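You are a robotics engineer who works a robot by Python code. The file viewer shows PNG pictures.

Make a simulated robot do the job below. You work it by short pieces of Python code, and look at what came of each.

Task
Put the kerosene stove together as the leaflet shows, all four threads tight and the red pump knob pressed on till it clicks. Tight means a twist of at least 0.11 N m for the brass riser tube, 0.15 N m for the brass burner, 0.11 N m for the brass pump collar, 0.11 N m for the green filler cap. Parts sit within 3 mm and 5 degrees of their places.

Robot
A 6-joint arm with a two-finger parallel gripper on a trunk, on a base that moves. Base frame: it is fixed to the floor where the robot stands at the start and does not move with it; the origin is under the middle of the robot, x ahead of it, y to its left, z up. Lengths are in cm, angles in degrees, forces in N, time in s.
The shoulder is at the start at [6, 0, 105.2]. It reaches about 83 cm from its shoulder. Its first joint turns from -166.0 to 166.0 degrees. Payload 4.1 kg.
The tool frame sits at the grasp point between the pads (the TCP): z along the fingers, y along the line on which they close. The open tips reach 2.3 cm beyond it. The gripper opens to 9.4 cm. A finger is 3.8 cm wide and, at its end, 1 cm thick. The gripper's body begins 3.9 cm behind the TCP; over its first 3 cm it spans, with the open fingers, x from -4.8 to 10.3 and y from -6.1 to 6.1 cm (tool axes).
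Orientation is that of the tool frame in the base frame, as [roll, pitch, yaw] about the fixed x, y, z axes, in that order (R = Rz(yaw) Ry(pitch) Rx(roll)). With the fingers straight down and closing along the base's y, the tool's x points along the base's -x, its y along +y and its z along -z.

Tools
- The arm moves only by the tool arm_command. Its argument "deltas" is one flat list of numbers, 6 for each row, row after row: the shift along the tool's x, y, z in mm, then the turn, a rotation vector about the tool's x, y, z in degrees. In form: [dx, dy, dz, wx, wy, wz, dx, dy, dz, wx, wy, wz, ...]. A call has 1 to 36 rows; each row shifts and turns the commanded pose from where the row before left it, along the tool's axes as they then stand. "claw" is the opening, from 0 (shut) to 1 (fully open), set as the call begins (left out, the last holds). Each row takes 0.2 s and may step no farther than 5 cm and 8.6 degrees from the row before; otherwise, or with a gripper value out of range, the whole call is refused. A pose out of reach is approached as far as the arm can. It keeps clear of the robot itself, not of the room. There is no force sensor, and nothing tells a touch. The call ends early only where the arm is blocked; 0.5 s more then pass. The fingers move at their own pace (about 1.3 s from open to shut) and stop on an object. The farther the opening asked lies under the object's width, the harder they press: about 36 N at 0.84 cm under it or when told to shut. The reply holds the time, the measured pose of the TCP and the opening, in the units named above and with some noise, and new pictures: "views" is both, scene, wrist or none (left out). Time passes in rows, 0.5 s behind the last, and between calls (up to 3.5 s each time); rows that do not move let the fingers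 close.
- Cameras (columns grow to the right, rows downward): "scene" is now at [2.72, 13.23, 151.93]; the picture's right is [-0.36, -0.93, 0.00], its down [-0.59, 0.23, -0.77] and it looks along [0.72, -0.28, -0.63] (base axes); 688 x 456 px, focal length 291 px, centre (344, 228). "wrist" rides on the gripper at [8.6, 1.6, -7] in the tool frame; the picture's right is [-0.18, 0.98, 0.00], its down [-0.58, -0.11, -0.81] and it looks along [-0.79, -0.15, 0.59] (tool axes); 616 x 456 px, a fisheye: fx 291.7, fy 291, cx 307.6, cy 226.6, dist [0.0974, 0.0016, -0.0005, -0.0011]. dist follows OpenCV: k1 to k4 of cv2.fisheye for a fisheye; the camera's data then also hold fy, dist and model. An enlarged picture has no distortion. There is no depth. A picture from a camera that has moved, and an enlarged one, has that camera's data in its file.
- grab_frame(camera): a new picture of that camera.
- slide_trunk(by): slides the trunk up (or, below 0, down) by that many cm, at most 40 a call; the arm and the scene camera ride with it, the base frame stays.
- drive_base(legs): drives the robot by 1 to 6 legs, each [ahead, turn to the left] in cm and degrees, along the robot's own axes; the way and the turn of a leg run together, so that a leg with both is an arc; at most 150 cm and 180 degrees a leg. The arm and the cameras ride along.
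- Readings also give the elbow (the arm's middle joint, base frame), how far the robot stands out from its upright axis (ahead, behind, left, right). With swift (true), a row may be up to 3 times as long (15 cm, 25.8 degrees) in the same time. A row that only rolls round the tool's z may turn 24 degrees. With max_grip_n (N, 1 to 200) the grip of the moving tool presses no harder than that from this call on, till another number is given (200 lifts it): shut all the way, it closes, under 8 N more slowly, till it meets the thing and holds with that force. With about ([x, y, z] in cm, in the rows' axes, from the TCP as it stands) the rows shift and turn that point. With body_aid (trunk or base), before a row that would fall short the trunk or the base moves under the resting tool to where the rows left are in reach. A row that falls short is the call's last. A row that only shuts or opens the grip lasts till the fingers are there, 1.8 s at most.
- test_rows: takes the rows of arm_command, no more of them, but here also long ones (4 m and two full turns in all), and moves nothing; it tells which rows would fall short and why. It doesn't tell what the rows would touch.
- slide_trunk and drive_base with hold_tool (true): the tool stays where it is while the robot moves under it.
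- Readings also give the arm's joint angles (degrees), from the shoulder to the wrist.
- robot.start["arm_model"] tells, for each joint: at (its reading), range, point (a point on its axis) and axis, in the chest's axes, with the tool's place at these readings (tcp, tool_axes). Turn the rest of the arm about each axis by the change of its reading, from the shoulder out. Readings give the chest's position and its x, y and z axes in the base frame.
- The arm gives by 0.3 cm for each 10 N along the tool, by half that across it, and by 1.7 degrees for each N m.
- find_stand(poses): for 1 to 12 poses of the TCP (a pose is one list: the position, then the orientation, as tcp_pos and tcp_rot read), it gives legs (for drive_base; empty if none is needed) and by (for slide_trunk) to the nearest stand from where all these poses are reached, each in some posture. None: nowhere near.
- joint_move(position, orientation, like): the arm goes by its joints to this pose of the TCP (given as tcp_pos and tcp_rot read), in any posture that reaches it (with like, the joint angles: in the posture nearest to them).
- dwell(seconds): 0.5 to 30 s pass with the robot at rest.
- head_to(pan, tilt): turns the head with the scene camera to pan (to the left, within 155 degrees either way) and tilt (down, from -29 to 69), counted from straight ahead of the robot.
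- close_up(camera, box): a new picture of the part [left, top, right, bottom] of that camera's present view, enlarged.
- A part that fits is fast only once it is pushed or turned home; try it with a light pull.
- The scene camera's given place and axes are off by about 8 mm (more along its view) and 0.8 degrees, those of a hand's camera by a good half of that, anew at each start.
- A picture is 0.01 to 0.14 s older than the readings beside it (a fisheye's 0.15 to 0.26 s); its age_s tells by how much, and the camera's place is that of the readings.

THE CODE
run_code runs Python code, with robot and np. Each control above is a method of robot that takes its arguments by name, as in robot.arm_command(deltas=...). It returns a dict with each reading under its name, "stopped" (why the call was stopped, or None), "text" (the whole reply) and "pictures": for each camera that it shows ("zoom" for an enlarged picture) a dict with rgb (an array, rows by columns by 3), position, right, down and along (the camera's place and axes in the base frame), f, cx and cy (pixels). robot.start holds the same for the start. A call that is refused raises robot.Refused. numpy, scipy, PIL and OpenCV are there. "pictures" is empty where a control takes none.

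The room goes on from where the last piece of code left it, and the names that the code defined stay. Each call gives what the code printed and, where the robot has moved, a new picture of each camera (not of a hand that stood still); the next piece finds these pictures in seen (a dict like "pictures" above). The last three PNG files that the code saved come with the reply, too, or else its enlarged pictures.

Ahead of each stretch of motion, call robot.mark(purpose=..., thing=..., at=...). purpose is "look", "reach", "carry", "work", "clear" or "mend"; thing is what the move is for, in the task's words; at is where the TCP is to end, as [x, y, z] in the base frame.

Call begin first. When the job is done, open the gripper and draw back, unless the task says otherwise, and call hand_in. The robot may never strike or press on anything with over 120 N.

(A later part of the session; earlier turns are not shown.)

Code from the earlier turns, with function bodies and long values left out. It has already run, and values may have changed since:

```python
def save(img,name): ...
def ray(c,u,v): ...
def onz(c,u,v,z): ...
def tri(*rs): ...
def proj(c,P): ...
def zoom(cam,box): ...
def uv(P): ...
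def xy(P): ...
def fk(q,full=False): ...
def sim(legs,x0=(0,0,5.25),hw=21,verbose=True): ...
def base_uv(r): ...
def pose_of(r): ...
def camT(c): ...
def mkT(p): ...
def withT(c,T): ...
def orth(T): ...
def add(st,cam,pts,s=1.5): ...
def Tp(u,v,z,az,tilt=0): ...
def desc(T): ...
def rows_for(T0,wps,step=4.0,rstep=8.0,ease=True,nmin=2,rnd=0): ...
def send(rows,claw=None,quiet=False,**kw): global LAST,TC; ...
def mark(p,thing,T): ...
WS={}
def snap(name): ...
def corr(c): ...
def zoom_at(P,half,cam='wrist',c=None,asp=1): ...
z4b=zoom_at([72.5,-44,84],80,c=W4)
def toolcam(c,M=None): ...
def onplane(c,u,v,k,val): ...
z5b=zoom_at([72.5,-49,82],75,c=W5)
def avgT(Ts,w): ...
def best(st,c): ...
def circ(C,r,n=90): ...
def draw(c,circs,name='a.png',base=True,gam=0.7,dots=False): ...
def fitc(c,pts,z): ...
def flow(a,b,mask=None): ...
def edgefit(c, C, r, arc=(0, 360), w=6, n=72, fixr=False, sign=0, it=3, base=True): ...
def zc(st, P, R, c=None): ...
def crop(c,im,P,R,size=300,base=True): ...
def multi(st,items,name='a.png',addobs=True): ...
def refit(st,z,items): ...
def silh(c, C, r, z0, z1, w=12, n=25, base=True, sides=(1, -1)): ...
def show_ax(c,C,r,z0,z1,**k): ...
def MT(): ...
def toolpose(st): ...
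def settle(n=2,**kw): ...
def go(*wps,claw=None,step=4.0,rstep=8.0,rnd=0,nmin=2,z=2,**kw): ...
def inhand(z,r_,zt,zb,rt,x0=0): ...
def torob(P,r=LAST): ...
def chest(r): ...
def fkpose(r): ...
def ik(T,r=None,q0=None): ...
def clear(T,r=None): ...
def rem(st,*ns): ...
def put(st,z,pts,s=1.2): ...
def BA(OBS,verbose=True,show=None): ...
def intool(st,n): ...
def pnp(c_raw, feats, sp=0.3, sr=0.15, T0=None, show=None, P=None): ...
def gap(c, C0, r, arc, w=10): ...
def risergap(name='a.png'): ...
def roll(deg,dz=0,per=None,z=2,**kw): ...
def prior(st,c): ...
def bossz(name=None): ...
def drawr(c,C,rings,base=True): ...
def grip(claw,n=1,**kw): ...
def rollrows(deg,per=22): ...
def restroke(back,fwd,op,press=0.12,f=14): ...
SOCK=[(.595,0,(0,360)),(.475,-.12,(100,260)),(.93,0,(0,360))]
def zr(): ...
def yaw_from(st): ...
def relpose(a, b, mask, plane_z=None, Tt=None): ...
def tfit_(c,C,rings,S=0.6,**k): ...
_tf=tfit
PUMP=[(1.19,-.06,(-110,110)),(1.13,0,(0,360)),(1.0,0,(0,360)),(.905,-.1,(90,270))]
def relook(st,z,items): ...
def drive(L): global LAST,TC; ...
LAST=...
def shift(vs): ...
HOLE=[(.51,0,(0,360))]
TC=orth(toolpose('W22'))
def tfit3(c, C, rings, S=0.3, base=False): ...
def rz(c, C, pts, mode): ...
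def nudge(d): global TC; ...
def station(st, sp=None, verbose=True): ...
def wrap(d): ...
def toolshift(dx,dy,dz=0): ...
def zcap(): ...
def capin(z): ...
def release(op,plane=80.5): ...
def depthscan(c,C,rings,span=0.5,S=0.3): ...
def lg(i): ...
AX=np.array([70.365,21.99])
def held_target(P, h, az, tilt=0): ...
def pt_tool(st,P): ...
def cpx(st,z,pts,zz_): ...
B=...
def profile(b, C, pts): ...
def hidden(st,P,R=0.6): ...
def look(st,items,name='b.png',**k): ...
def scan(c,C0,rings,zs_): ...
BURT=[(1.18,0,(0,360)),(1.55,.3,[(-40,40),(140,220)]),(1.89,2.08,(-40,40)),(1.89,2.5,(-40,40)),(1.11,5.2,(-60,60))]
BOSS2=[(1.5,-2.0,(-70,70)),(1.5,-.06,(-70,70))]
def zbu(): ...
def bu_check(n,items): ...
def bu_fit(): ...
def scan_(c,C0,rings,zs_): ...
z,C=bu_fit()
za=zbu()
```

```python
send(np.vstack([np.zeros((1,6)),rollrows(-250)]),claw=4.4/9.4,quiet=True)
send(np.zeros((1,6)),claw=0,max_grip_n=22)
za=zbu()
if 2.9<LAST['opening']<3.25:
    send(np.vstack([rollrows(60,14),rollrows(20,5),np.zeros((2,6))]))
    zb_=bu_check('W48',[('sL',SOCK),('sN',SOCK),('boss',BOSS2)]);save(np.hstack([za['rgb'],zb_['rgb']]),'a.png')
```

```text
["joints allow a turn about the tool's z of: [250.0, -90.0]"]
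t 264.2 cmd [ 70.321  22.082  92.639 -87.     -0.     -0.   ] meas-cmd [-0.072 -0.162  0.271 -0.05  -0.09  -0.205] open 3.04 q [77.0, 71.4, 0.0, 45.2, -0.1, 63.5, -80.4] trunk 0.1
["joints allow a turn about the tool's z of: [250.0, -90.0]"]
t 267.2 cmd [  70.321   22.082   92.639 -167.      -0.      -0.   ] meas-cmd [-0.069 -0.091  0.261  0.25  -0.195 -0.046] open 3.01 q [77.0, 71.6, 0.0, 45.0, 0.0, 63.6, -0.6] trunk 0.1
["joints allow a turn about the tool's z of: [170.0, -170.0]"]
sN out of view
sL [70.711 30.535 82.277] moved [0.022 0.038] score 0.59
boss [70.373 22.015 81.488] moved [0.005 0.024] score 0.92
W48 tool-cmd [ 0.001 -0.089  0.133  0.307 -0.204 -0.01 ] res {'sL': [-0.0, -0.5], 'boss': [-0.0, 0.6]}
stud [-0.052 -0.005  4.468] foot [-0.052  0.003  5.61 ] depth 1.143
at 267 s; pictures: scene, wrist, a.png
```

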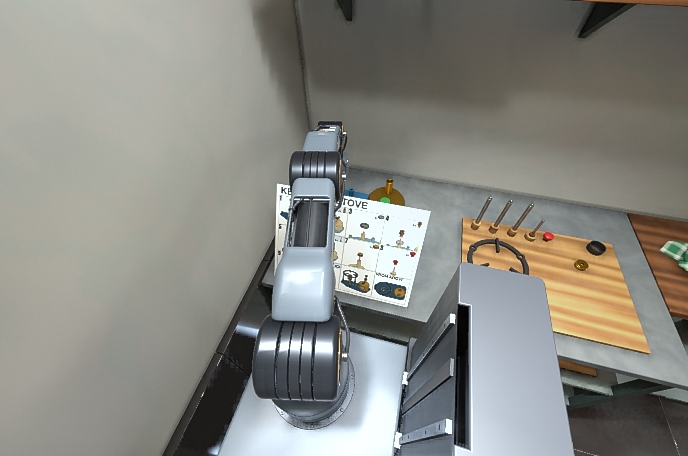

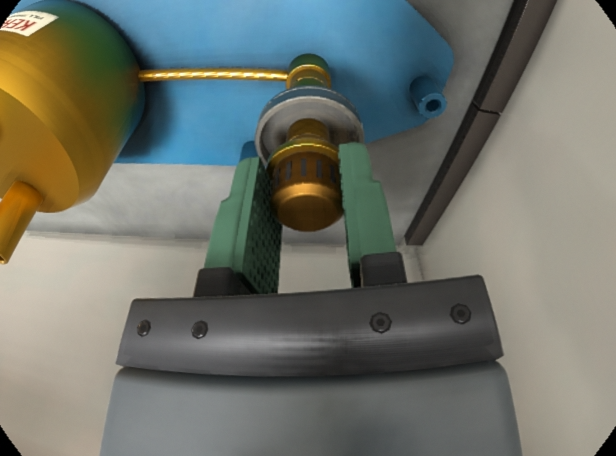

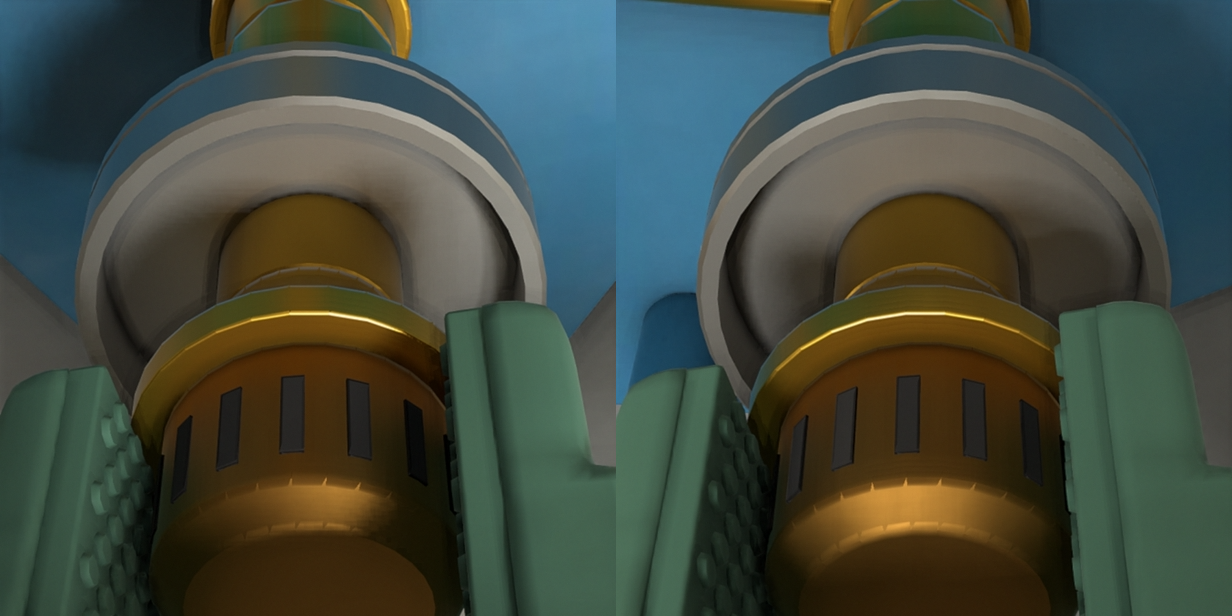

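```python
roll(12,per=4);zc_=zbu();save(np.hstack([zb_['rgb'],zc_['rgb']]),'a.png')
```

```text
t 268.5 cmd [ 70.321  22.082  92.639 181.     -0.     -0.   ] meas-cmd [-0.029 -0.087  0.261  0.25  -0.102  0.098] open 3.03 q [77.1, 71.7, 0.0, 44.8, 0.0, 63.7, 11.3] trunk 0.1
["joints allow a turn about the tool's z of: [160.0, -180.0]"]
at 269 s; pictures: scene, wrist, a.png
```

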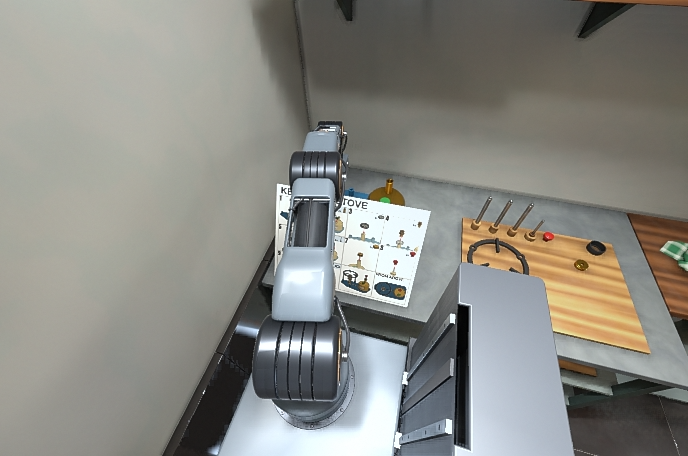

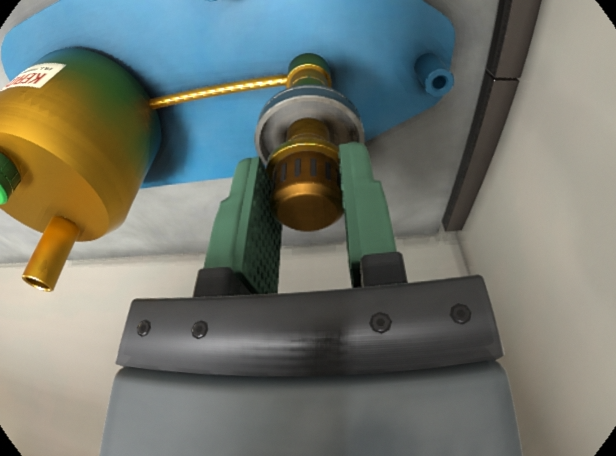

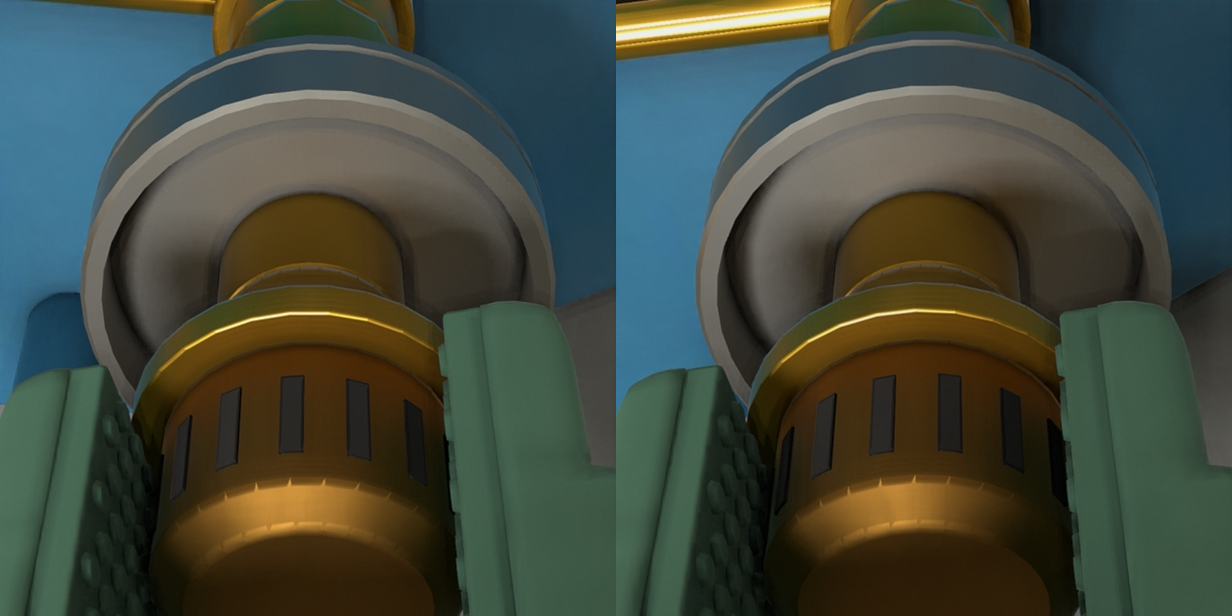

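```python
roll(8,per=3);zd=zbu();save(np.hstack([zc_['rgb'],zd['rgb']]),'a.png')
mark('clear','brass burner',TC)
release(6.4)
W49=snap('W49');look('W49',[('sL',SOCK),('pump',PUMP),('boss',BOSS2),('sF',SOCK)],'b.png');station('W49')
z,C=bu_fit();print(uv((toolpose('W49')@np.r_[C,1])[:3]))
```

```text
t 269.8 cmd [ 70.321  22.082  92.639 173.     -0.     -0.   ] meas-cmd [-0.018 -0.096  0.261  0.55  -0.199  0.022] open 2.99 q [77.1, 71.7, 0.0, 44.7, 0.1, 63.8, 19.0] trunk 0.1
["joints allow a turn about the tool's z of: [150.0, -190.0]"]
t 271.0 cmd [ 70.321  22.082  92.639 173.     -0.     -0.   ] meas-cmd [ 0.064 -0.109  0.131 -0.05  -0.211 -0.075] open 6.38 q [77.1, 71.8, 0.0, 44.6, 0.1, 63.8, 19.5] trunk 0.1
["joints allow a turn about the tool's z of: [150.0, -190.0]"]
spring-back: joint 0.5 tcp yaw 0.6 picture (array([-0.011, -0.026,  0.033, -0.03 , -0.03 ,  0.534]), 95, np.float64(0.16986104406952052))
sL [70.643 30.527 82.277] moved [-0.046  0.03 ] score 0.63
pump [72.789  3.494 93.953] moved [-0.138  0.361] score 1.10
boss [70.339 22.04  81.488] moved [-0.029  0.048] score 1.01
sF [77.317 17.046 82.251] moved [-0.284 -0.433] score 0.35
W49 tool-cmd [ 0.02  -0.071  0.135 -0.039 -0.084 -0.039] res {'sL': [-1.4, 0.2], 'pump': [-1.1, -0.4], 'boss': [0.1, -1.7], 'sF': [52.5, 2.5]}
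burner top in tool [0.057 0.008 0.3  ]
[70.285 22.026 92.473]
at 271 s; pictures: scene, wrist, a.png, b.png
```

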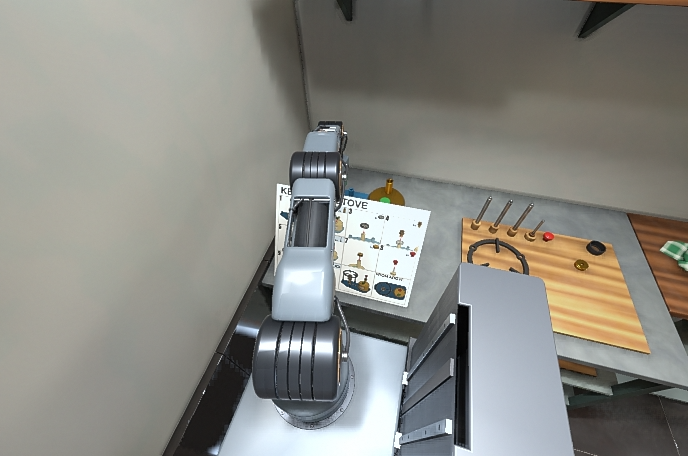

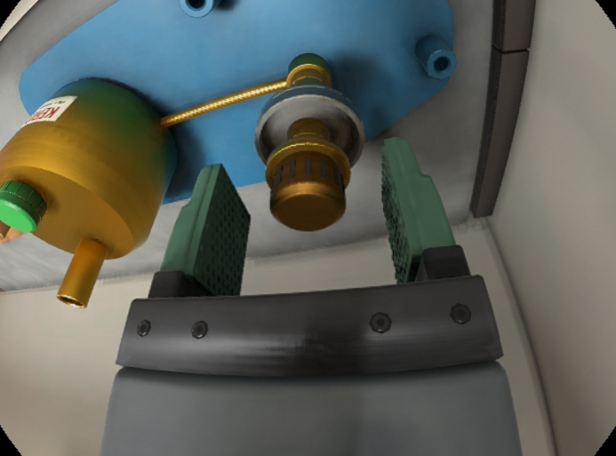

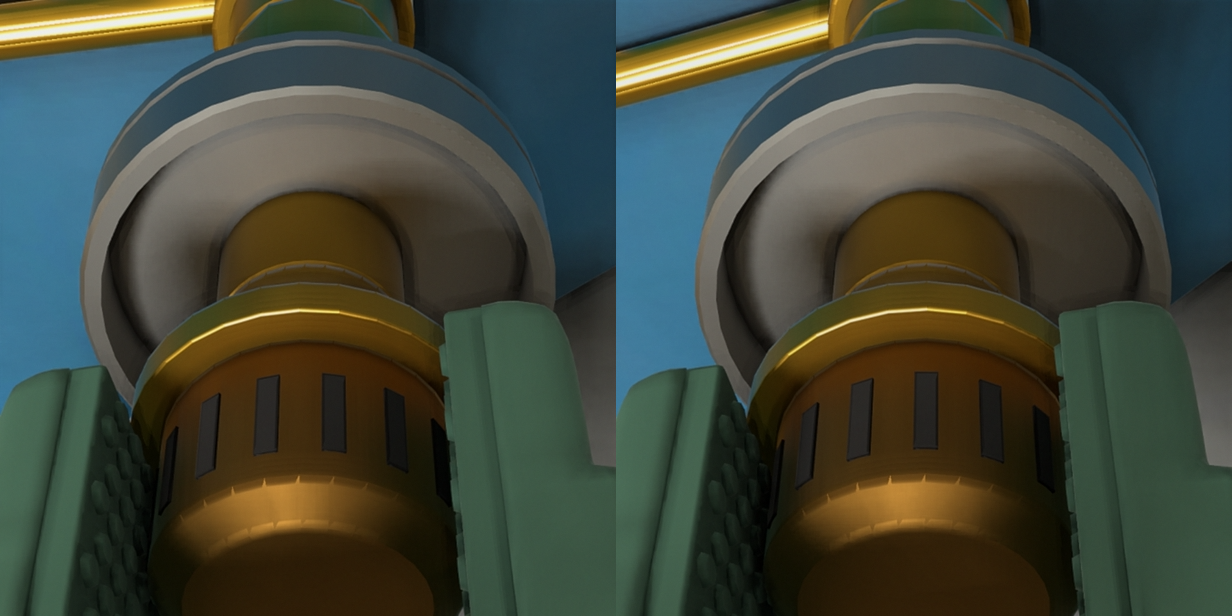

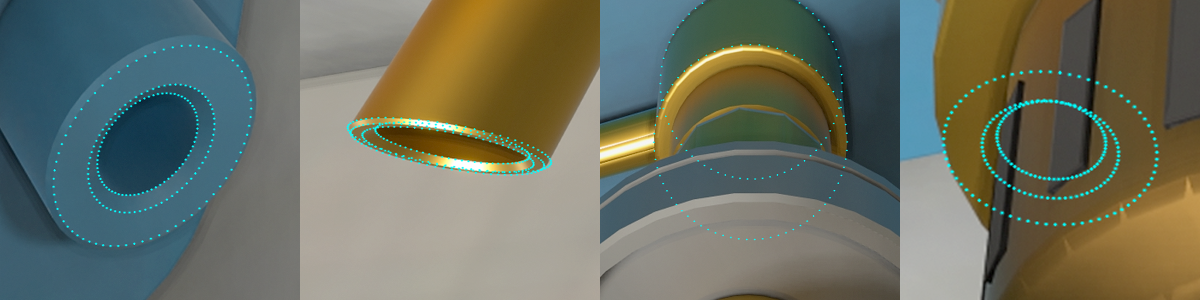

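```python
rem('W49','sF')
FL=uv(B['P']['flame']);mark('reach','black flame ring',Tp(FL[0],FL[1],82.3,-135))
d=desc(TC);go(Tp(d[0],d[1],97,173),Tp(71,14,101.5,177),Tp(72.2,0,101.5,182),rnd=1,z=0)
r=shift(-57)
```

```text
t 273.3 cmd [ 72.2  -0.  101.5 182.   -0.    0. ] meas-cmd [-0.395  0.291  0.11  -0.25   0.003 -0.1  ] open 6.38 q [97.0, 65.2, 0.0, 41.8, -0.2, 73.0, -9.0] trunk 0.1
["joints allow a turn about the tool's z of: [180.0, -160.0]"]
legs [[-65.2, 0]] from 9.28 2.2 89.61 to u 8.59
None base [  8.941 -63.538] [  8.875 -63.474] 90.05 89.75
TC [ 71.618 -65.582 101.5   181.9    -0.      0.   ] meas-TC [-0.043  0.066  0.14  -0.05   0.103 -0.097] [97.0, 65.1, 0.0, 41.8, -0.2, 72.9, -9.0]
chest z [0.0, -0.0006, 1.0]
at 277 s; pictures: scene, wrist
```

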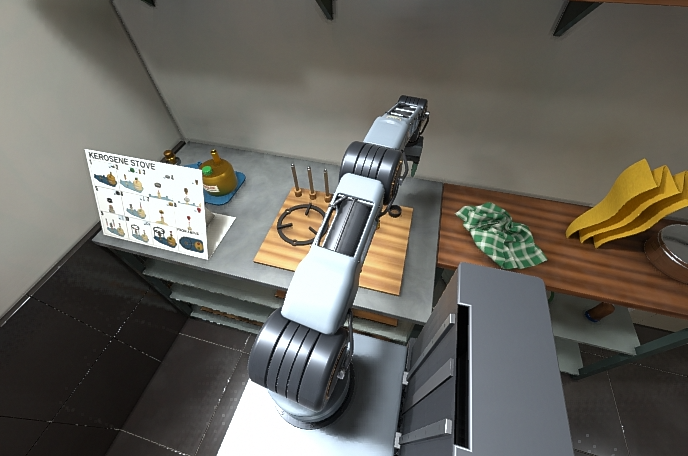

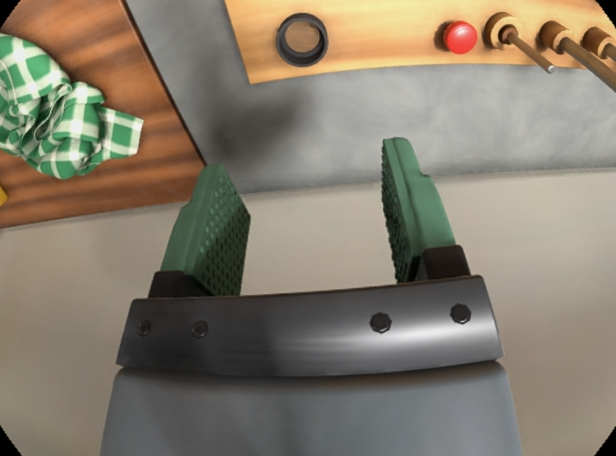

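```python
def trunk(by):
    global TC,LAST
    t0=LAST['trunk travel left (down, up)'][1];r=robot.slide_trunk(by=by);dz=t0-r['trunk travel left (down, up)'][1]
    TC=TC.copy();TC[2,3]+=dz;LAST=r;print('trunk',r['stopped'],dz,'meas-cmd',wrap(desc(pose_of(r))-desc(TC)),r['joint angles']);return r
trunk(-11)
go(Tp(FL[0],FL[1],87,-178),step=1.2,z=3,claw=6.6/9.4)
W50=snap('W50')
FLM=[(2.05,0,(0,360)),(2.3,-.07,(-180,180))]
look('W50',[('flame',FLM),('knob',[(1.5,0,(90,270))]),('rodh',[(1.76,0,(-100,100))]),('collar',[(.465,0,(0,360))])],'b.png');station('W50');print(intool('W50','flame'))
```

```text
trunk None -11.0 meas-cmd [ 0.104  0.221  0.39  -0.05   0.103 -0.097] [97.0, 65.3, 0.0, 41.6, -0.2, 73.0, -9.0]
t 280.4 cmd [ 71.87  -65.926  87.    182.     -0.      0.   ] meas-cmd [-0.15   0.042  0.09  -0.15   0.103 -0.097] open 6.59 q [97.3, 69.1, 0.0, 40.5, -0.2, 70.2, -9.3] trunk 11.1
["joints allow a turn about the tool's z of: [180.0, -160.0]"]
rodh out of view
collar out of view
flame [ 71.808 -65.908  81.483] moved [-0.062  0.018] score 0.58
knob [ 72.388 -51.389  81.803] moved [-0.144 -0.025] score 1.18
W50 tool-cmd [ 0.015  0.047  0.06  -0.157  0.09  -0.042] res {'flame': [-0.0, -1.8], 'knob': [-0.0, 1.9]}
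[ 0.025 -0.043  5.578]
at 280 s; pictures: scene, wrist, b.png
```

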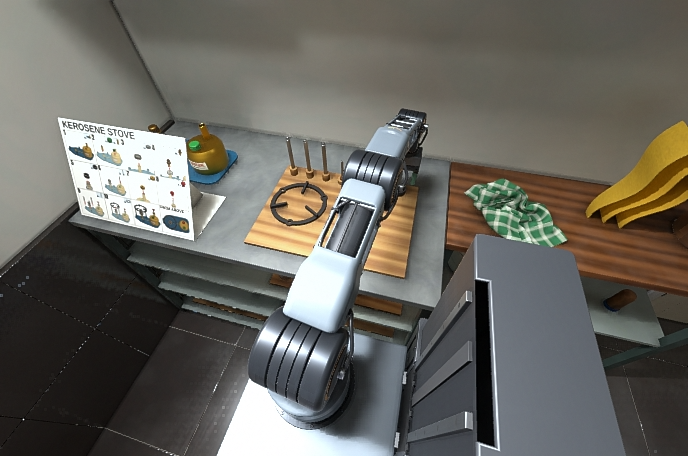

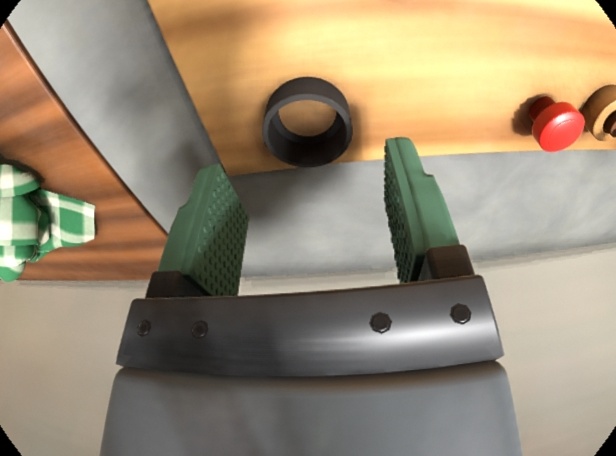

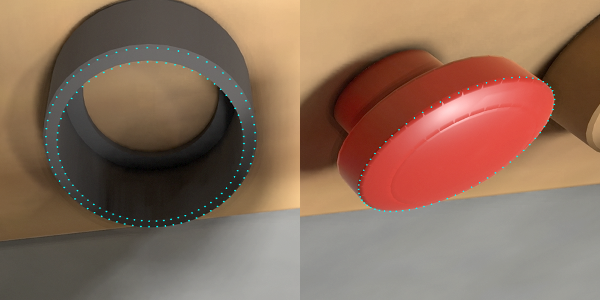

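```python
z50k=zoom('wrist',[505,75,610,175]);z50f=zoom('wrist',[245,60,370,185])
b=best('W50',z50f);save(np.hstack([z50f['rgb'],z50k['rgb']]),'c.png')
c_=intool('W50','flame')
go(toolshift(c_[0],c_[1]+.02,c_[2]-0.85),step=1.3,z=1,quiet=True);grip(0,n=3,max_grip_n=12)
z51=zoom('wrist',[225,100,390,265]);c=toolcam(z51)
FLT=[(2.05,0,(0,360)),(2.3,.07,[(-45,45),(135,225)]),(2.3,1.87,(-45,45))]
C=scan(c,_tf(c,[0,0,.85],FLT[:1],.4,base=False)[0],FLT,np.arange(.6,1.15,.07));save(drawr(c,C,FLT,base=False),'a.png')
```

```text
["joints allow a turn about the tool's z of: [180.0, -160.0]"]
t 284.5 cmd [ 71.845 -65.95   82.272 182.     -0.      0.   ] meas-cmd [ 0.051  0.001  0.108 -0.15   0.103 -0.097] open 4.62 q [97.4, 74.5, 0.0, 38.4, -0.2, 67.0, -9.4] trunk 11.1
["joints allow a turn about the tool's z of: [180.0, -160.0]"]
   [0.334 0.169 0.6  ] 0.579
   [0.249 0.158 0.67 ] 0.569
   [ 0.26  -0.012  0.74 ] 0.68
   [ 0.185 -0.013  0.81 ] 0.658
   [0.051 0.242 0.88 ] 0.516
   [-0.141  0.155  0.95 ] 0.502
   [-0.106  0.256  1.02 ] 0.501
   [-0.252  0.226  1.09 ] 0.501
at 285 s; pictures: scene, wrist, c.png, a.png
```

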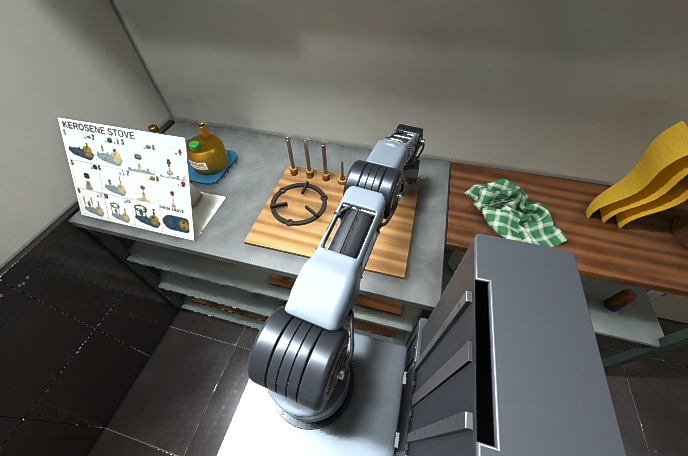

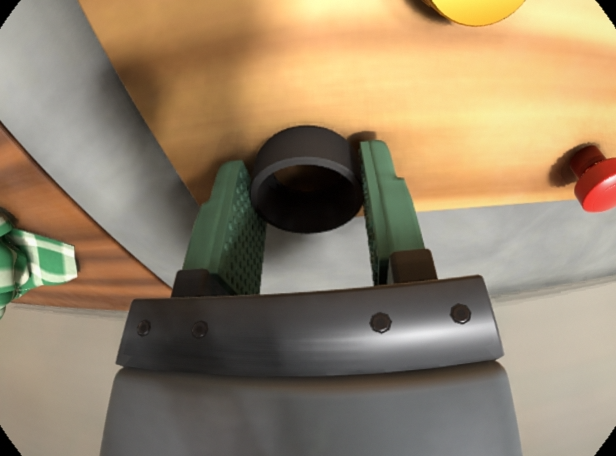

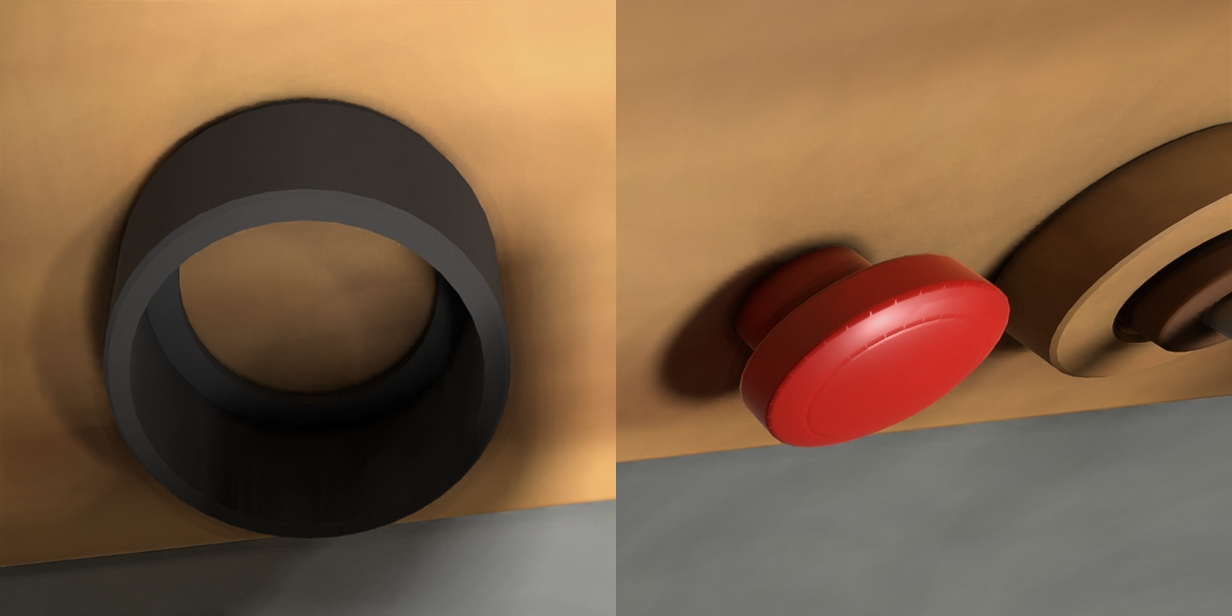

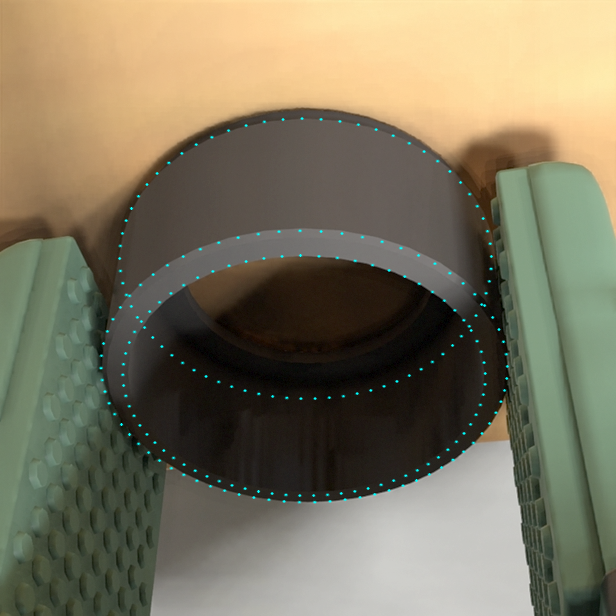

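```python
b=best('W50',z50f);FL=uv(B['P']['flame'])
o1=edgefit(b,FL-[0,0,.03],2.33,arc=[(75,130),(160,285)],w=8);o2=edgefit(b,FL,2.03,arc=[(-60,60)],w=8);print(o1[:3],o2[:3])
profile(b,FL,{'outer':[(104,365),(511,365),(308,538),(308,189),(150,255),(465,255)],'inner':[(130,370),(485,370),(308,221),(180,262),(437,265)],'foot':[(308,100),(180,150),(440,155)],'lip':[(308,393),(180,290),(437,295),(225,366),(395,365)]})
c=toolcam(z51)
for z_ in (.7,.85,1.0): print(z_,edgefit(c,_tf(c,[.26-(z_-.74)*1.13,0,z_],[(2.31,.03,[(-40,40),(150,210)])],.1,base=False)[0],2.31,arc=[(-50,50),(150,210)],w=6,base=False)[:3],edgefit(b,FL,2.31,arc=[(-50,50),(150,210)],w=8)[1])
Wn=robot.grab_frame(camera='wrist')['pictures']['wrist'];snap('W51');look('W51',[('knob',[(1.5,0,(90,270))])],None);station('W51');print(intool('W51','flame'))
```

```text
(array([ 71.836, -65.932,  81.453]), np.float64(2.335382961395146), 0.18500520007802257) (array([ 71.859, -65.942,  81.483]), np.float64(2.0422019203501964), 0.09358449303800123)
outer r 2.337 z 81.422 res 0.011
inner r 2.049 z 81.453 res 0.024
foot r 2.214 z 79.292 res 0.008
lip r 1.631 z 79.345 res 0.012
0.7 (array([0.397, 0.036, 0.7  ]), np.float64(2.2771043412439207), 0.18571866141053067) 2.3282111590217363
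0.85 (array([0.228, 0.002, 0.85 ]), np.float64(2.32266425075043), 0.1851612526035828) 2.3282111590217363
1.0 (array([ 0.003, -0.041,  1.   ]), np.float64(2.312492101043631), 0.16026495779140068) 2.3282111590217363
knob out of view
Traceback (most recent call last):
  File "code116", line 6, in <module>
    Wn=robot.grab_frame(camera='wrist')['pictures']['wrist'];snap('W51');look('W51',[('knob',[(1.5,0,(90,270))])],None);station('W51');print(intool('W51','flame'))
                                                                                                                        ~~~~~~~^^^^^^^
  File "code75", line 8, in station
    o=least_squares(f,np.zeros(6));B['CP'][st]=T0@mkT(o.x)@dW;B['N'][st]=o.x
  File "code75", line 7, in f
    def f(x): r=e(x)/2;return np.r_[x/sg,r/(1+(r/2.5)**2)**.25]
                ~^^^
  File "code75", line 6, in <lambda>
    e=lambda x:np.concatenate([(proj(withT(o[1],T0@mkT(x)@dW),B['P'][o[2]])[0]-[o[3],o[4]])/o[5] for o in oo])
               ~~~~~~~~~~~~~~^^^^^^^^^^^^^^^^^^^^^^^^^^^^^^^^^^^^^^^^^^^^^^^^^^^^^^^^^^^^^^^^^^^^^^^^^^^^^^^^^
ValueError: need at least one array to concatenate
at 285 s; pictures: none, as the robot has not moved
```

```python
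hf=[0.17,-0.01,3.0]
mark('carry','black flame ring',Tp(70.37,21.99,93.3,-170))
trunk(11)
go(Tp(71,-62,100,182),Tp(69.5,-46,102,-172),rnd=1,z=0)
r=shift(9)
```

```text
trunk None 11.0 meas-cmd [ 0.129  0.019  0.158 -0.15   0.006 -0.2  ] [97.4, 74.6, 0.0, 38.1, -0.2, 67.2, -9.4]
t 288.4 cmd [  69.5  -46.   102.  -172.    -0.     0. ] meas-cmd [ 0.028 -0.192  0.05  -0.35   0.013 -0.099] open 4.62 q [79.1, 60.2, 0.0, 50.7, -0.2, 69.1, 3.1] trunk 0.1
["joints allow a turn about the tool's z of: [170.0, -170.0]"]
legs [[66.4, 0]] from 8.93 -63.4 89.9 to u 9.28
None base [9.191 2.491] [9.159 2.398] 89.75 89.82
TC [  69.733   19.814  102.    -172.175   -0.       0.   ] meas-TC [ 0.031 -0.048  0.04  -0.075 -0.086 -0.113] [79.1, 60.0, 0.0, 51.0, -0.2, 69.0, 3.1]
chest z [0.0001, -0.0003, 1.0]
at 292 s; pictures: scene, wrist
```

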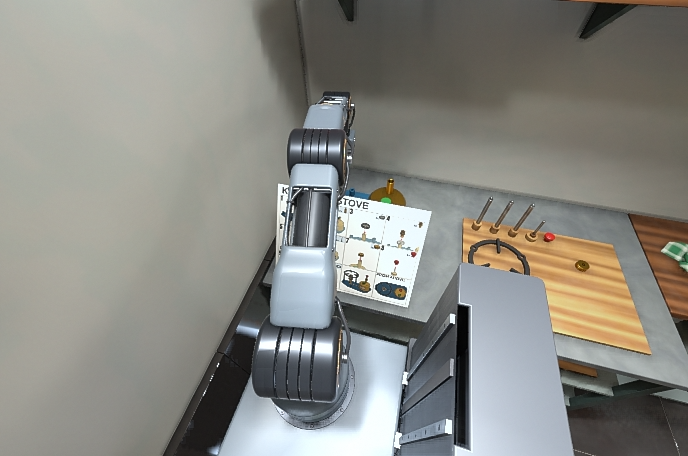

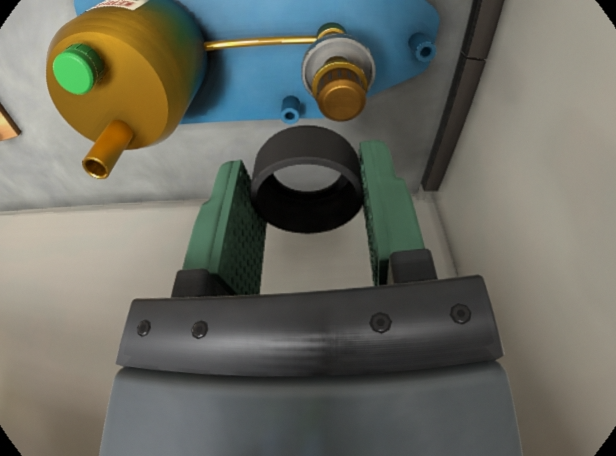

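```python
go(held_target([*AX,94.5],hf,-172),step=2.2,z=0,quiet=True);go(held_target([*AX,92.8],hf,-172),step=.7,z=2)
W52=snap('W52')
look('W52',[('sL',SOCK),('pump',PUMP),('boss',BOSS2),('sF',SOCK)],'b.png');station('W52');s_=pt_tool('W52',[*AX,92.4]);print(s_)
z52=zoom('wrist',[225,60,390,245]);draw(toolcam(z52),[(s_+[0,0,2.08],1.89),(s_+[0,0,.3],1.55),(s_,1.18)],base=False);
```

```text
["joints allow a turn about the tool's z of: [160.0, -170.0]"]
t 294.7 cmd [  70.532   22.024   95.8   -172.      -0.       0.   ] meas-cmd [ 0.044  0.057 -0.05  -0.25  -0.086 -0.113] open 4.62 q [77.2, 69.6, 0.0, 43.7, -0.2, 66.7, 5.0] trunk 0.0
["joints allow a turn about the tool's z of: [160.0, -170.0]"]
sL [70.595 30.473 82.277] moved [-0.094 -0.024] score 0.61
pump [72.841  3.252 93.953] moved [-0.087  0.118] score 1.01
boss [70.29  21.955 81.488] moved [-0.078 -0.036] score 0.97
sF [77.527 17.42  82.251] moved [-0.074 -0.058] score 0.51
W52 tool-cmd [ 0.09   0.085 -0.013 -0.254  0.008 -0.07 ] res {'sL': [-2.5, 0.7], 'pump': [-1.6, 0.3], 'boss': [1.3, 0.3], 'sF': [4.9, -1.4]}
[ 0.27  -0.079  3.387]
at 295 s; pictures: scene, wrist, b.png, a.png
```

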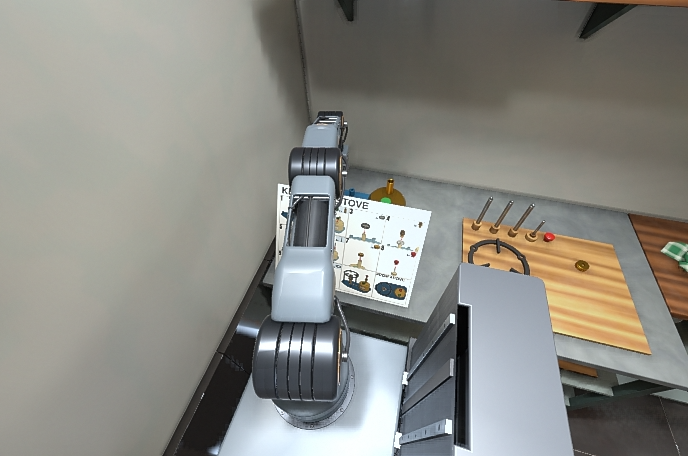

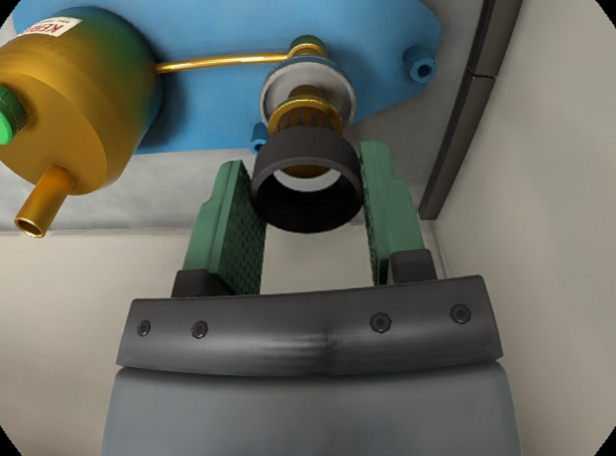

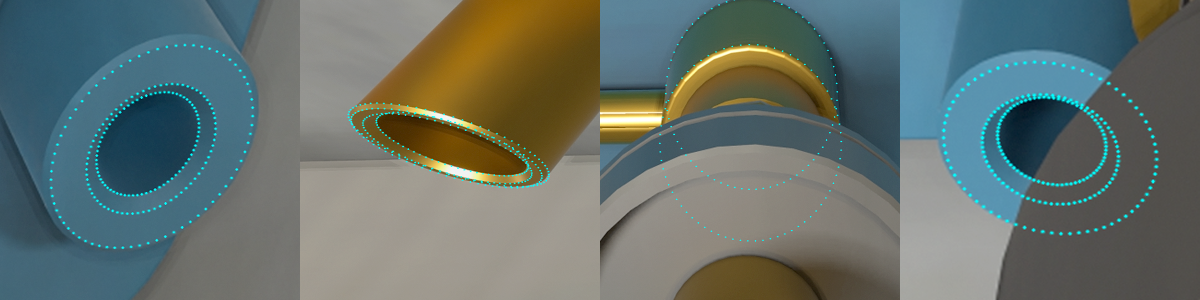

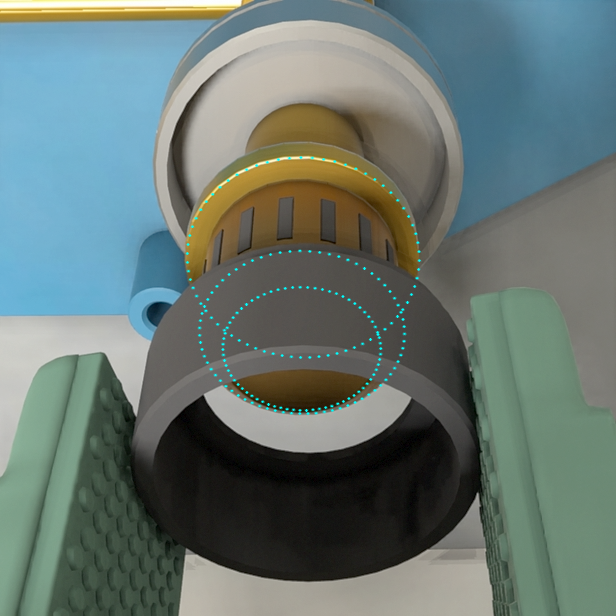

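```python
go(toolshift(.1,-.07,0.35),toolshift(.1,-.08,2.5),step=.4)
W53=snap('W53');WS['W53']['contact']=True
look('W53',[('sL',SOCK),('pump',PUMP),('boss',BOSS2)],None);station('W53');s_=pt_tool('W53',[*AX,92.4]);print('burner top',s_,'flange top',s_[2]+2.08)
za=zoom('wrist',[225,90,390,255]);save(za['rgb'],'a.png')
```

```text
t 296.8 cmd [  70.444   21.93    93.3   -172.      -0.       0.   ] meas-cmd [ 0.017 -0.021  0.04  -0.25  -0.099 -0.013] open 4.62 q [77.3, 71.9, 0.0, 43.5, -0.2, 64.7, 4.9] trunk 0.0
["joints allow a turn about the tool's z of: [160.0, -170.0]"]
sL [70.577 30.523 82.277] moved [-0.111  0.026] score 0.63
pump [72.629  3.606 93.953] moved [-0.298  0.473] score 0.84
boss [70.273 22.031 81.488] moved [-0.095  0.039] score 0.96
W53 tool-cmd [ 0.101  0.079  0.154 -0.239 -0.052 -0.127] res {'sL': [-1.5, 0.5], 'pump': [-0.2, 0.9], 'boss': [2.0, -1.2]}
burner top [0.179 0.007 1.054] flange top 3.1342020101829764
at 297 s; pictures: scene, wrist, a.png
```

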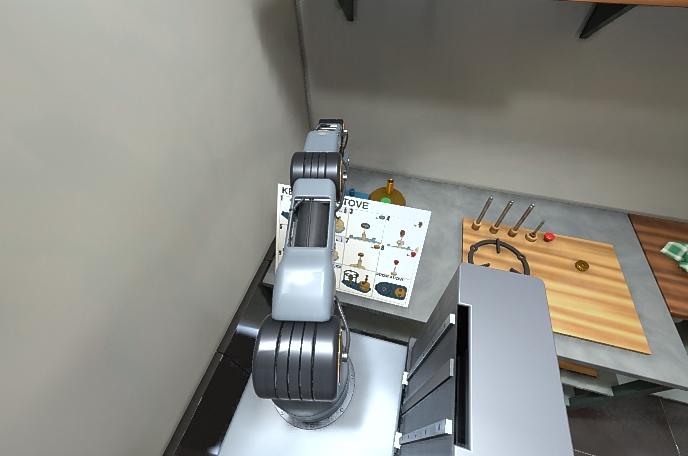

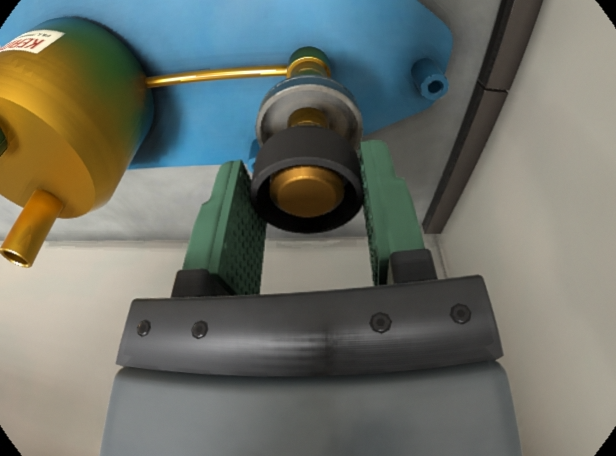

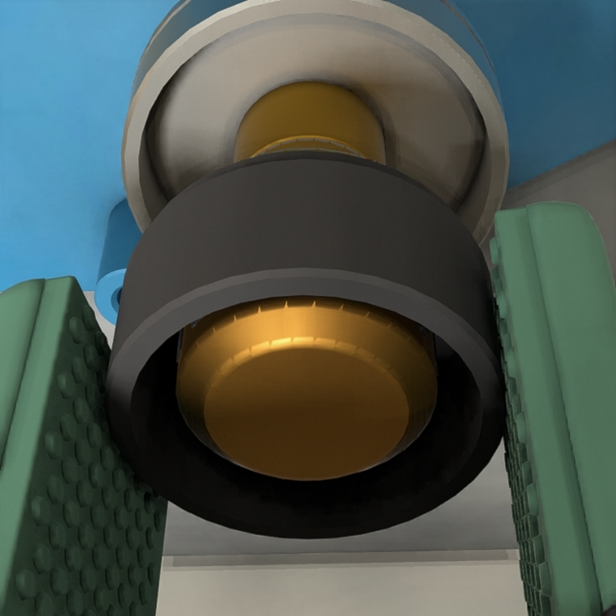

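```python
mark('clear','black flame ring',Tp(70.4,22,98,-172))
grip(5.8/9.4,n=2,quiet=True);zb_=zoom('wrist',[225,90,390,255]);c=toolcam(zb_)
print('ring',edgefit(c,[.17,0,.9],2.045,arc=(-60,60),base=False,fixr=True,w=14)[0],'burner',_tf(c,[.17,0,1.0],[(1.18,0,(0,360))],.3,base=False)[0],'before',_tf(toolcam(za),[.17,0,1.0],[(1.18,0,(0,360))],.3,base=False)[0],edgefit(toolcam(za),[.17,0,.9],2.045,arc=(-60,60),base=False,fixr=True,w=14)[0])
save(np.hstack([za['rgb'],zb_['rgb']]),'a.png')
RO=uv(B['P']['rod']);mark('reach','pump rod',Tp(RO[0],RO[1]-.6,88.7,-90))
d=desc(TC);go(Tp(d[0],d[1],98,-170),Tp(71,13,101.5,-150),Tp(71,0,101.5,-120),rnd=1,z=0)
r=shift(-42)
```

```text
["joints allow a turn about the tool's z of: [160.0, -170.0]"]
ring [0.271 0.05  0.9  ] burner [-0.133 -0.104  1.   ] before [ 0.149 -0.006  1.   ] [ 0.114 -0.018  0.9  ]
t 300.4 cmd [  71.     0.   101.5 -120.    -0.     0. ] meas-cmd [ 0.043 -0.06   0.16   0.05   0.087 -0.05 ] open 5.78 q [97.6, 62.6, 0.0, 47.0, -0.1, 70.3, -67.8] trunk 0.0
["joints allow a turn about the tool's z of: [240.0, -100.0]"]
legs [[np.float64(-1.0), np.float64(-0.27)], [-49.4, 0]] from 9.17 2.4 89.79 to u 8.75
None base [  8.772 -47.597] [  8.662 -47.607] 89.35 89.36
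TC [  70.459  -50.577  101.5   -120.43    -0.       0.   ] meas-TC [-0.013 -0.03   0.07   0.08   0.036 -0.137] [97.6, 62.6, 0.0, 47.0, -0.1, 70.3, -67.7]
chest z [0.0001, 0.0004, 1.0]
at 304 s; pictures: scene, wrist, a.png
```

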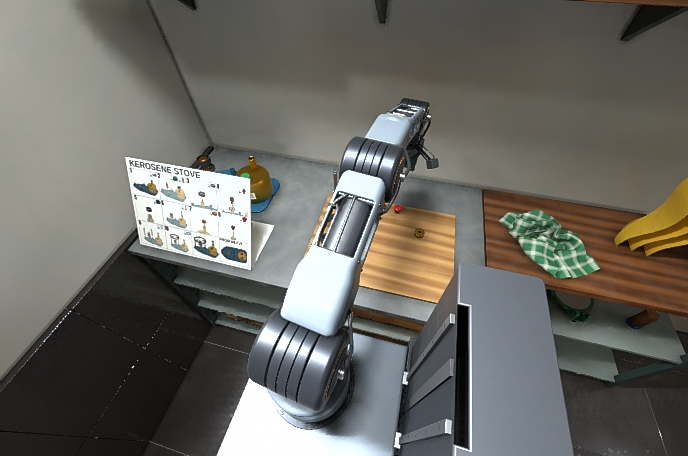

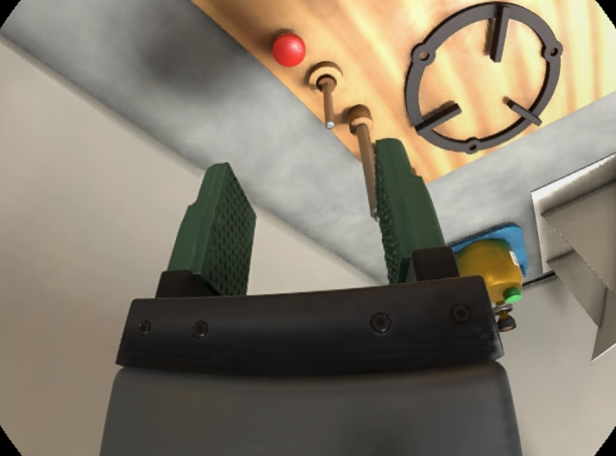

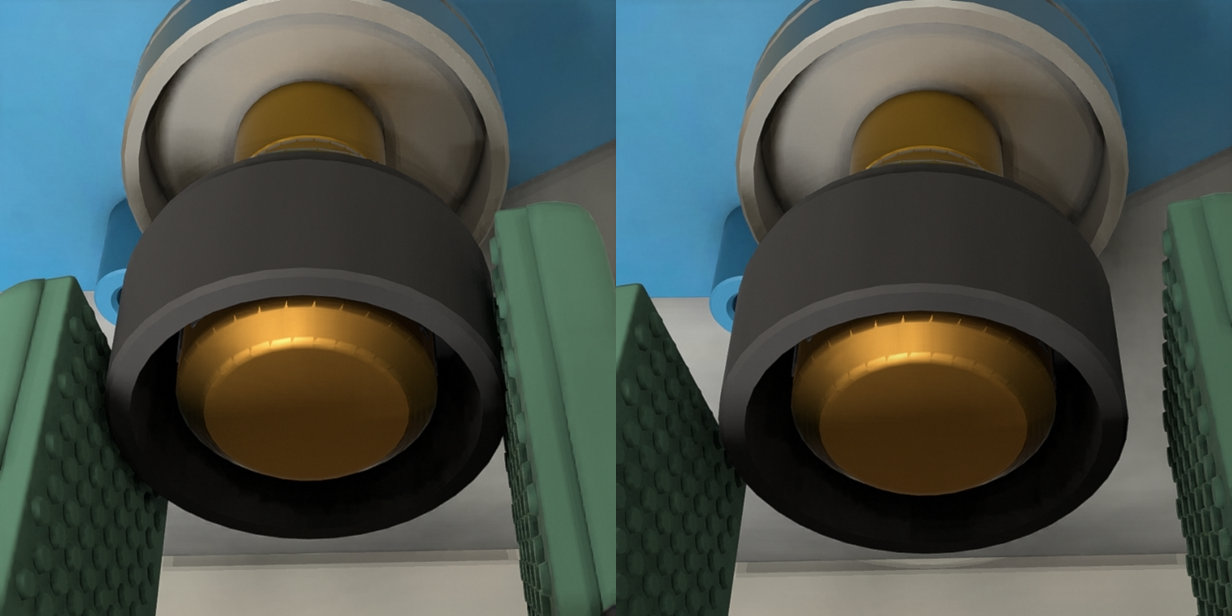

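```python
settle(1,quiet=True) if 0 else None
W54=snap('W54')
look('W54',[('rodh',[(1.76,0,(-100,100))]),('hR',HOLE),('hN',HOLE),('hL',HOLE),('knob',[(1.5,0,(90,270))])],None);station('W54')
z54=zoom('wrist',[285,55,370,140]);b=best('W54',z54);RO=uv(B['P']['rod']);RH=uv(B['P']['rodh'])
for st,z in (('W54',z54),('W4',z4b),('W5',z5b)):
    b=best(st,z);D=np.linalg.norm(xy(RO)[:2]-b['position'][:2]);b0=np.arctan2(*(xy(RO)-b['position'])[1::-1])
    for z0,z1 in ((82.2,83.5),(86.5,88.0)):
        e1,e2=silh(b,RO,.35,z0,z1,w=10);print(st,z0,'r %.3f'%(D*np.sin((e1-e2)/2)),'side %.3f'%(D*((e1+e2)/2-b0)))
b=best('W5',z5b);profile(b,RH,{'piston top':[(378,278),(395,258),(417,253),(445,262),(456,280),(440,299),(392,298)],'holder hole':[(369,258),(385,236),(415,229),(450,238),(461,258)],'rod foot':[(398,283),(417,270),(436,282)]})
save(np.hstack([z54['rgb'],z5b['rgb']]),'a.png')
```

```text
rodh [ 72.164 -46.117  80.83 ] moved [-0.094  0.207] score 1.10
hR [ 62.897 -42.241  80.124] moved [-0.092  0.163] score 1.27
hN [ 50.096 -34.951  80.127] moved [-0.115  0.169] score 1.58
hL [ 62.813 -27.564  80.131] moved [-0.111  0.143] score 1.42
knob [ 72.418 -51.186  81.803] moved [-0.114  0.179] score 1.03
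W54 tool-cmd [ 0.124 -0.214  0.063 -0.015 -0.002 -0.134] res {'rodh': [-0.9, -2.4], 'hR': [1.0, -0.0], 'hN': [-0.7, 0.2], 'hL': [0.7, 1.1], 'knob': [-0.8, 1.0]}
W54 82.2 r 0.399 side 0.005
W54 86.5 r 0.396 side 0.003
W4 82.2 r 0.390 side 0.007
W4 86.5 r 0.393 side 0.019
W5 82.2 r 0.392 side 0.005
W5 86.5 r 0.392 side 0.014
piston top r 0.877 z 81.412 res 0.058
holder hole r 1.752 z 79.167 res 0.758
rod foot r 1.760 z 80.079 res 0.359
at 304 s; pictures: a.png
```

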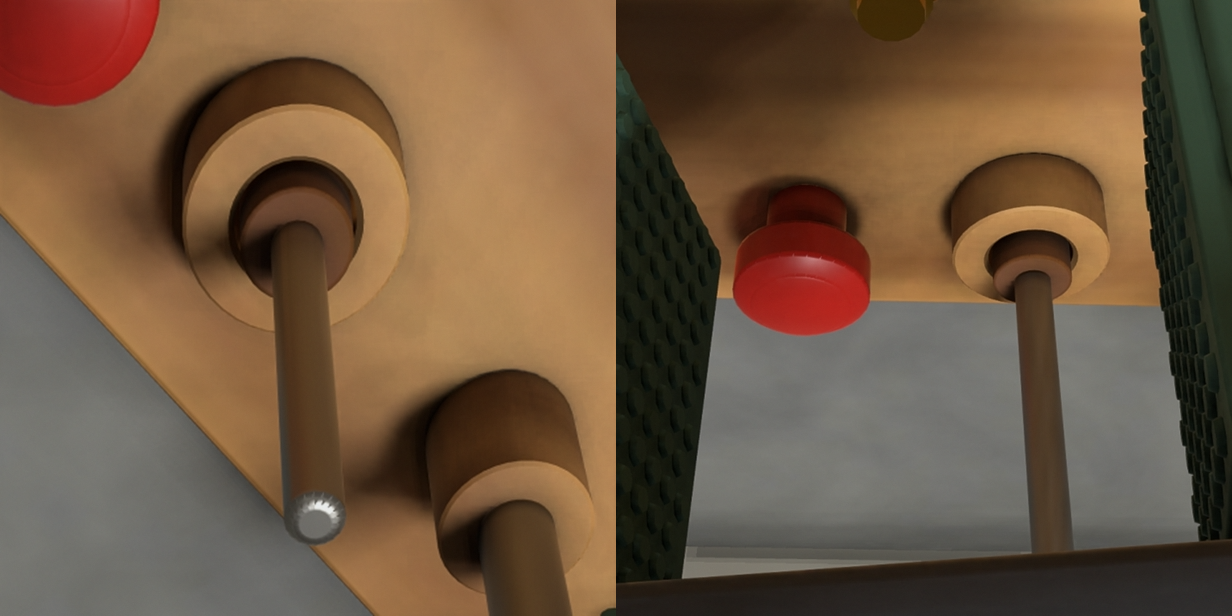

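```python
nudge([0.08,-0.15,0.05])
go(Tp(RO[0],RO[1]-.7,97.5,-92),z=0,claw=3.0/9.4,quiet=True);go(Tp(RO[0],RO[1]-.7,92.5,-90),step=1.4,z=2)
W55=snap('W55');RODT=[(.24,0,(0,360)),(.39,-.14,(90,270))]
look('W55',[('rod',RODT),('rodh',[(1.76,0,(-100,100))]),('hR',HOLE),('hL',HOLE),('knob',[(1.5,0,(90,270))])],'b.png');station('W55');print(intool('W55','rod'),intool('W55','l3'))
zz=zoom('scene',[370,110,470,230]);save(zz['rgb'],'a.png')
```

```text
["joints allow a turn about the tool's z of: [260.0, -80.0]"]
t 307.3 cmd [ 72.245 -47.041  92.5   -90.     -0.     -0.   ] meas-cmd [-0.044  0.171  0.03  -0.15  -0.1    0.   ] open 3.03 q [94.1, 76.2, 0.0, 36.7, -0.1, 67.3, -94.5] trunk 0.0
["joints allow a turn about the tool's z of: [260.0, -70.0]"]
rod [ 72.25  -46.13   88.418] moved [0.005 0.211] score 0.68
rodh [ 72.235 -46.248  80.83 ] moved [-0.024  0.076] score 0.81
hR [ 62.954 -42.362  80.124] moved [-0.035  0.043] score 1.23
hL [ 62.873 -27.598  80.131] moved [-0.051  0.109] score 1.53
knob [ 72.513 -51.329  81.803] moved [-0.019  0.036] score 0.90
W55 tool-cmd [-0.035  0.034 -0.124 -0.094 -0.199  0.056] res {'rod': [-0.1, -11.0], 'rodh': [-1.3, -0.2], 'hR': [2.0, 2.9], 'hL': [0.2, 0.2], 'knob': [-0.9, 1.6]}
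[-0.663 -0.048  3.959] [-6.66  -0.022 -2.076]
at 307 s; pictures: scene, wrist, b.png, a.png
```

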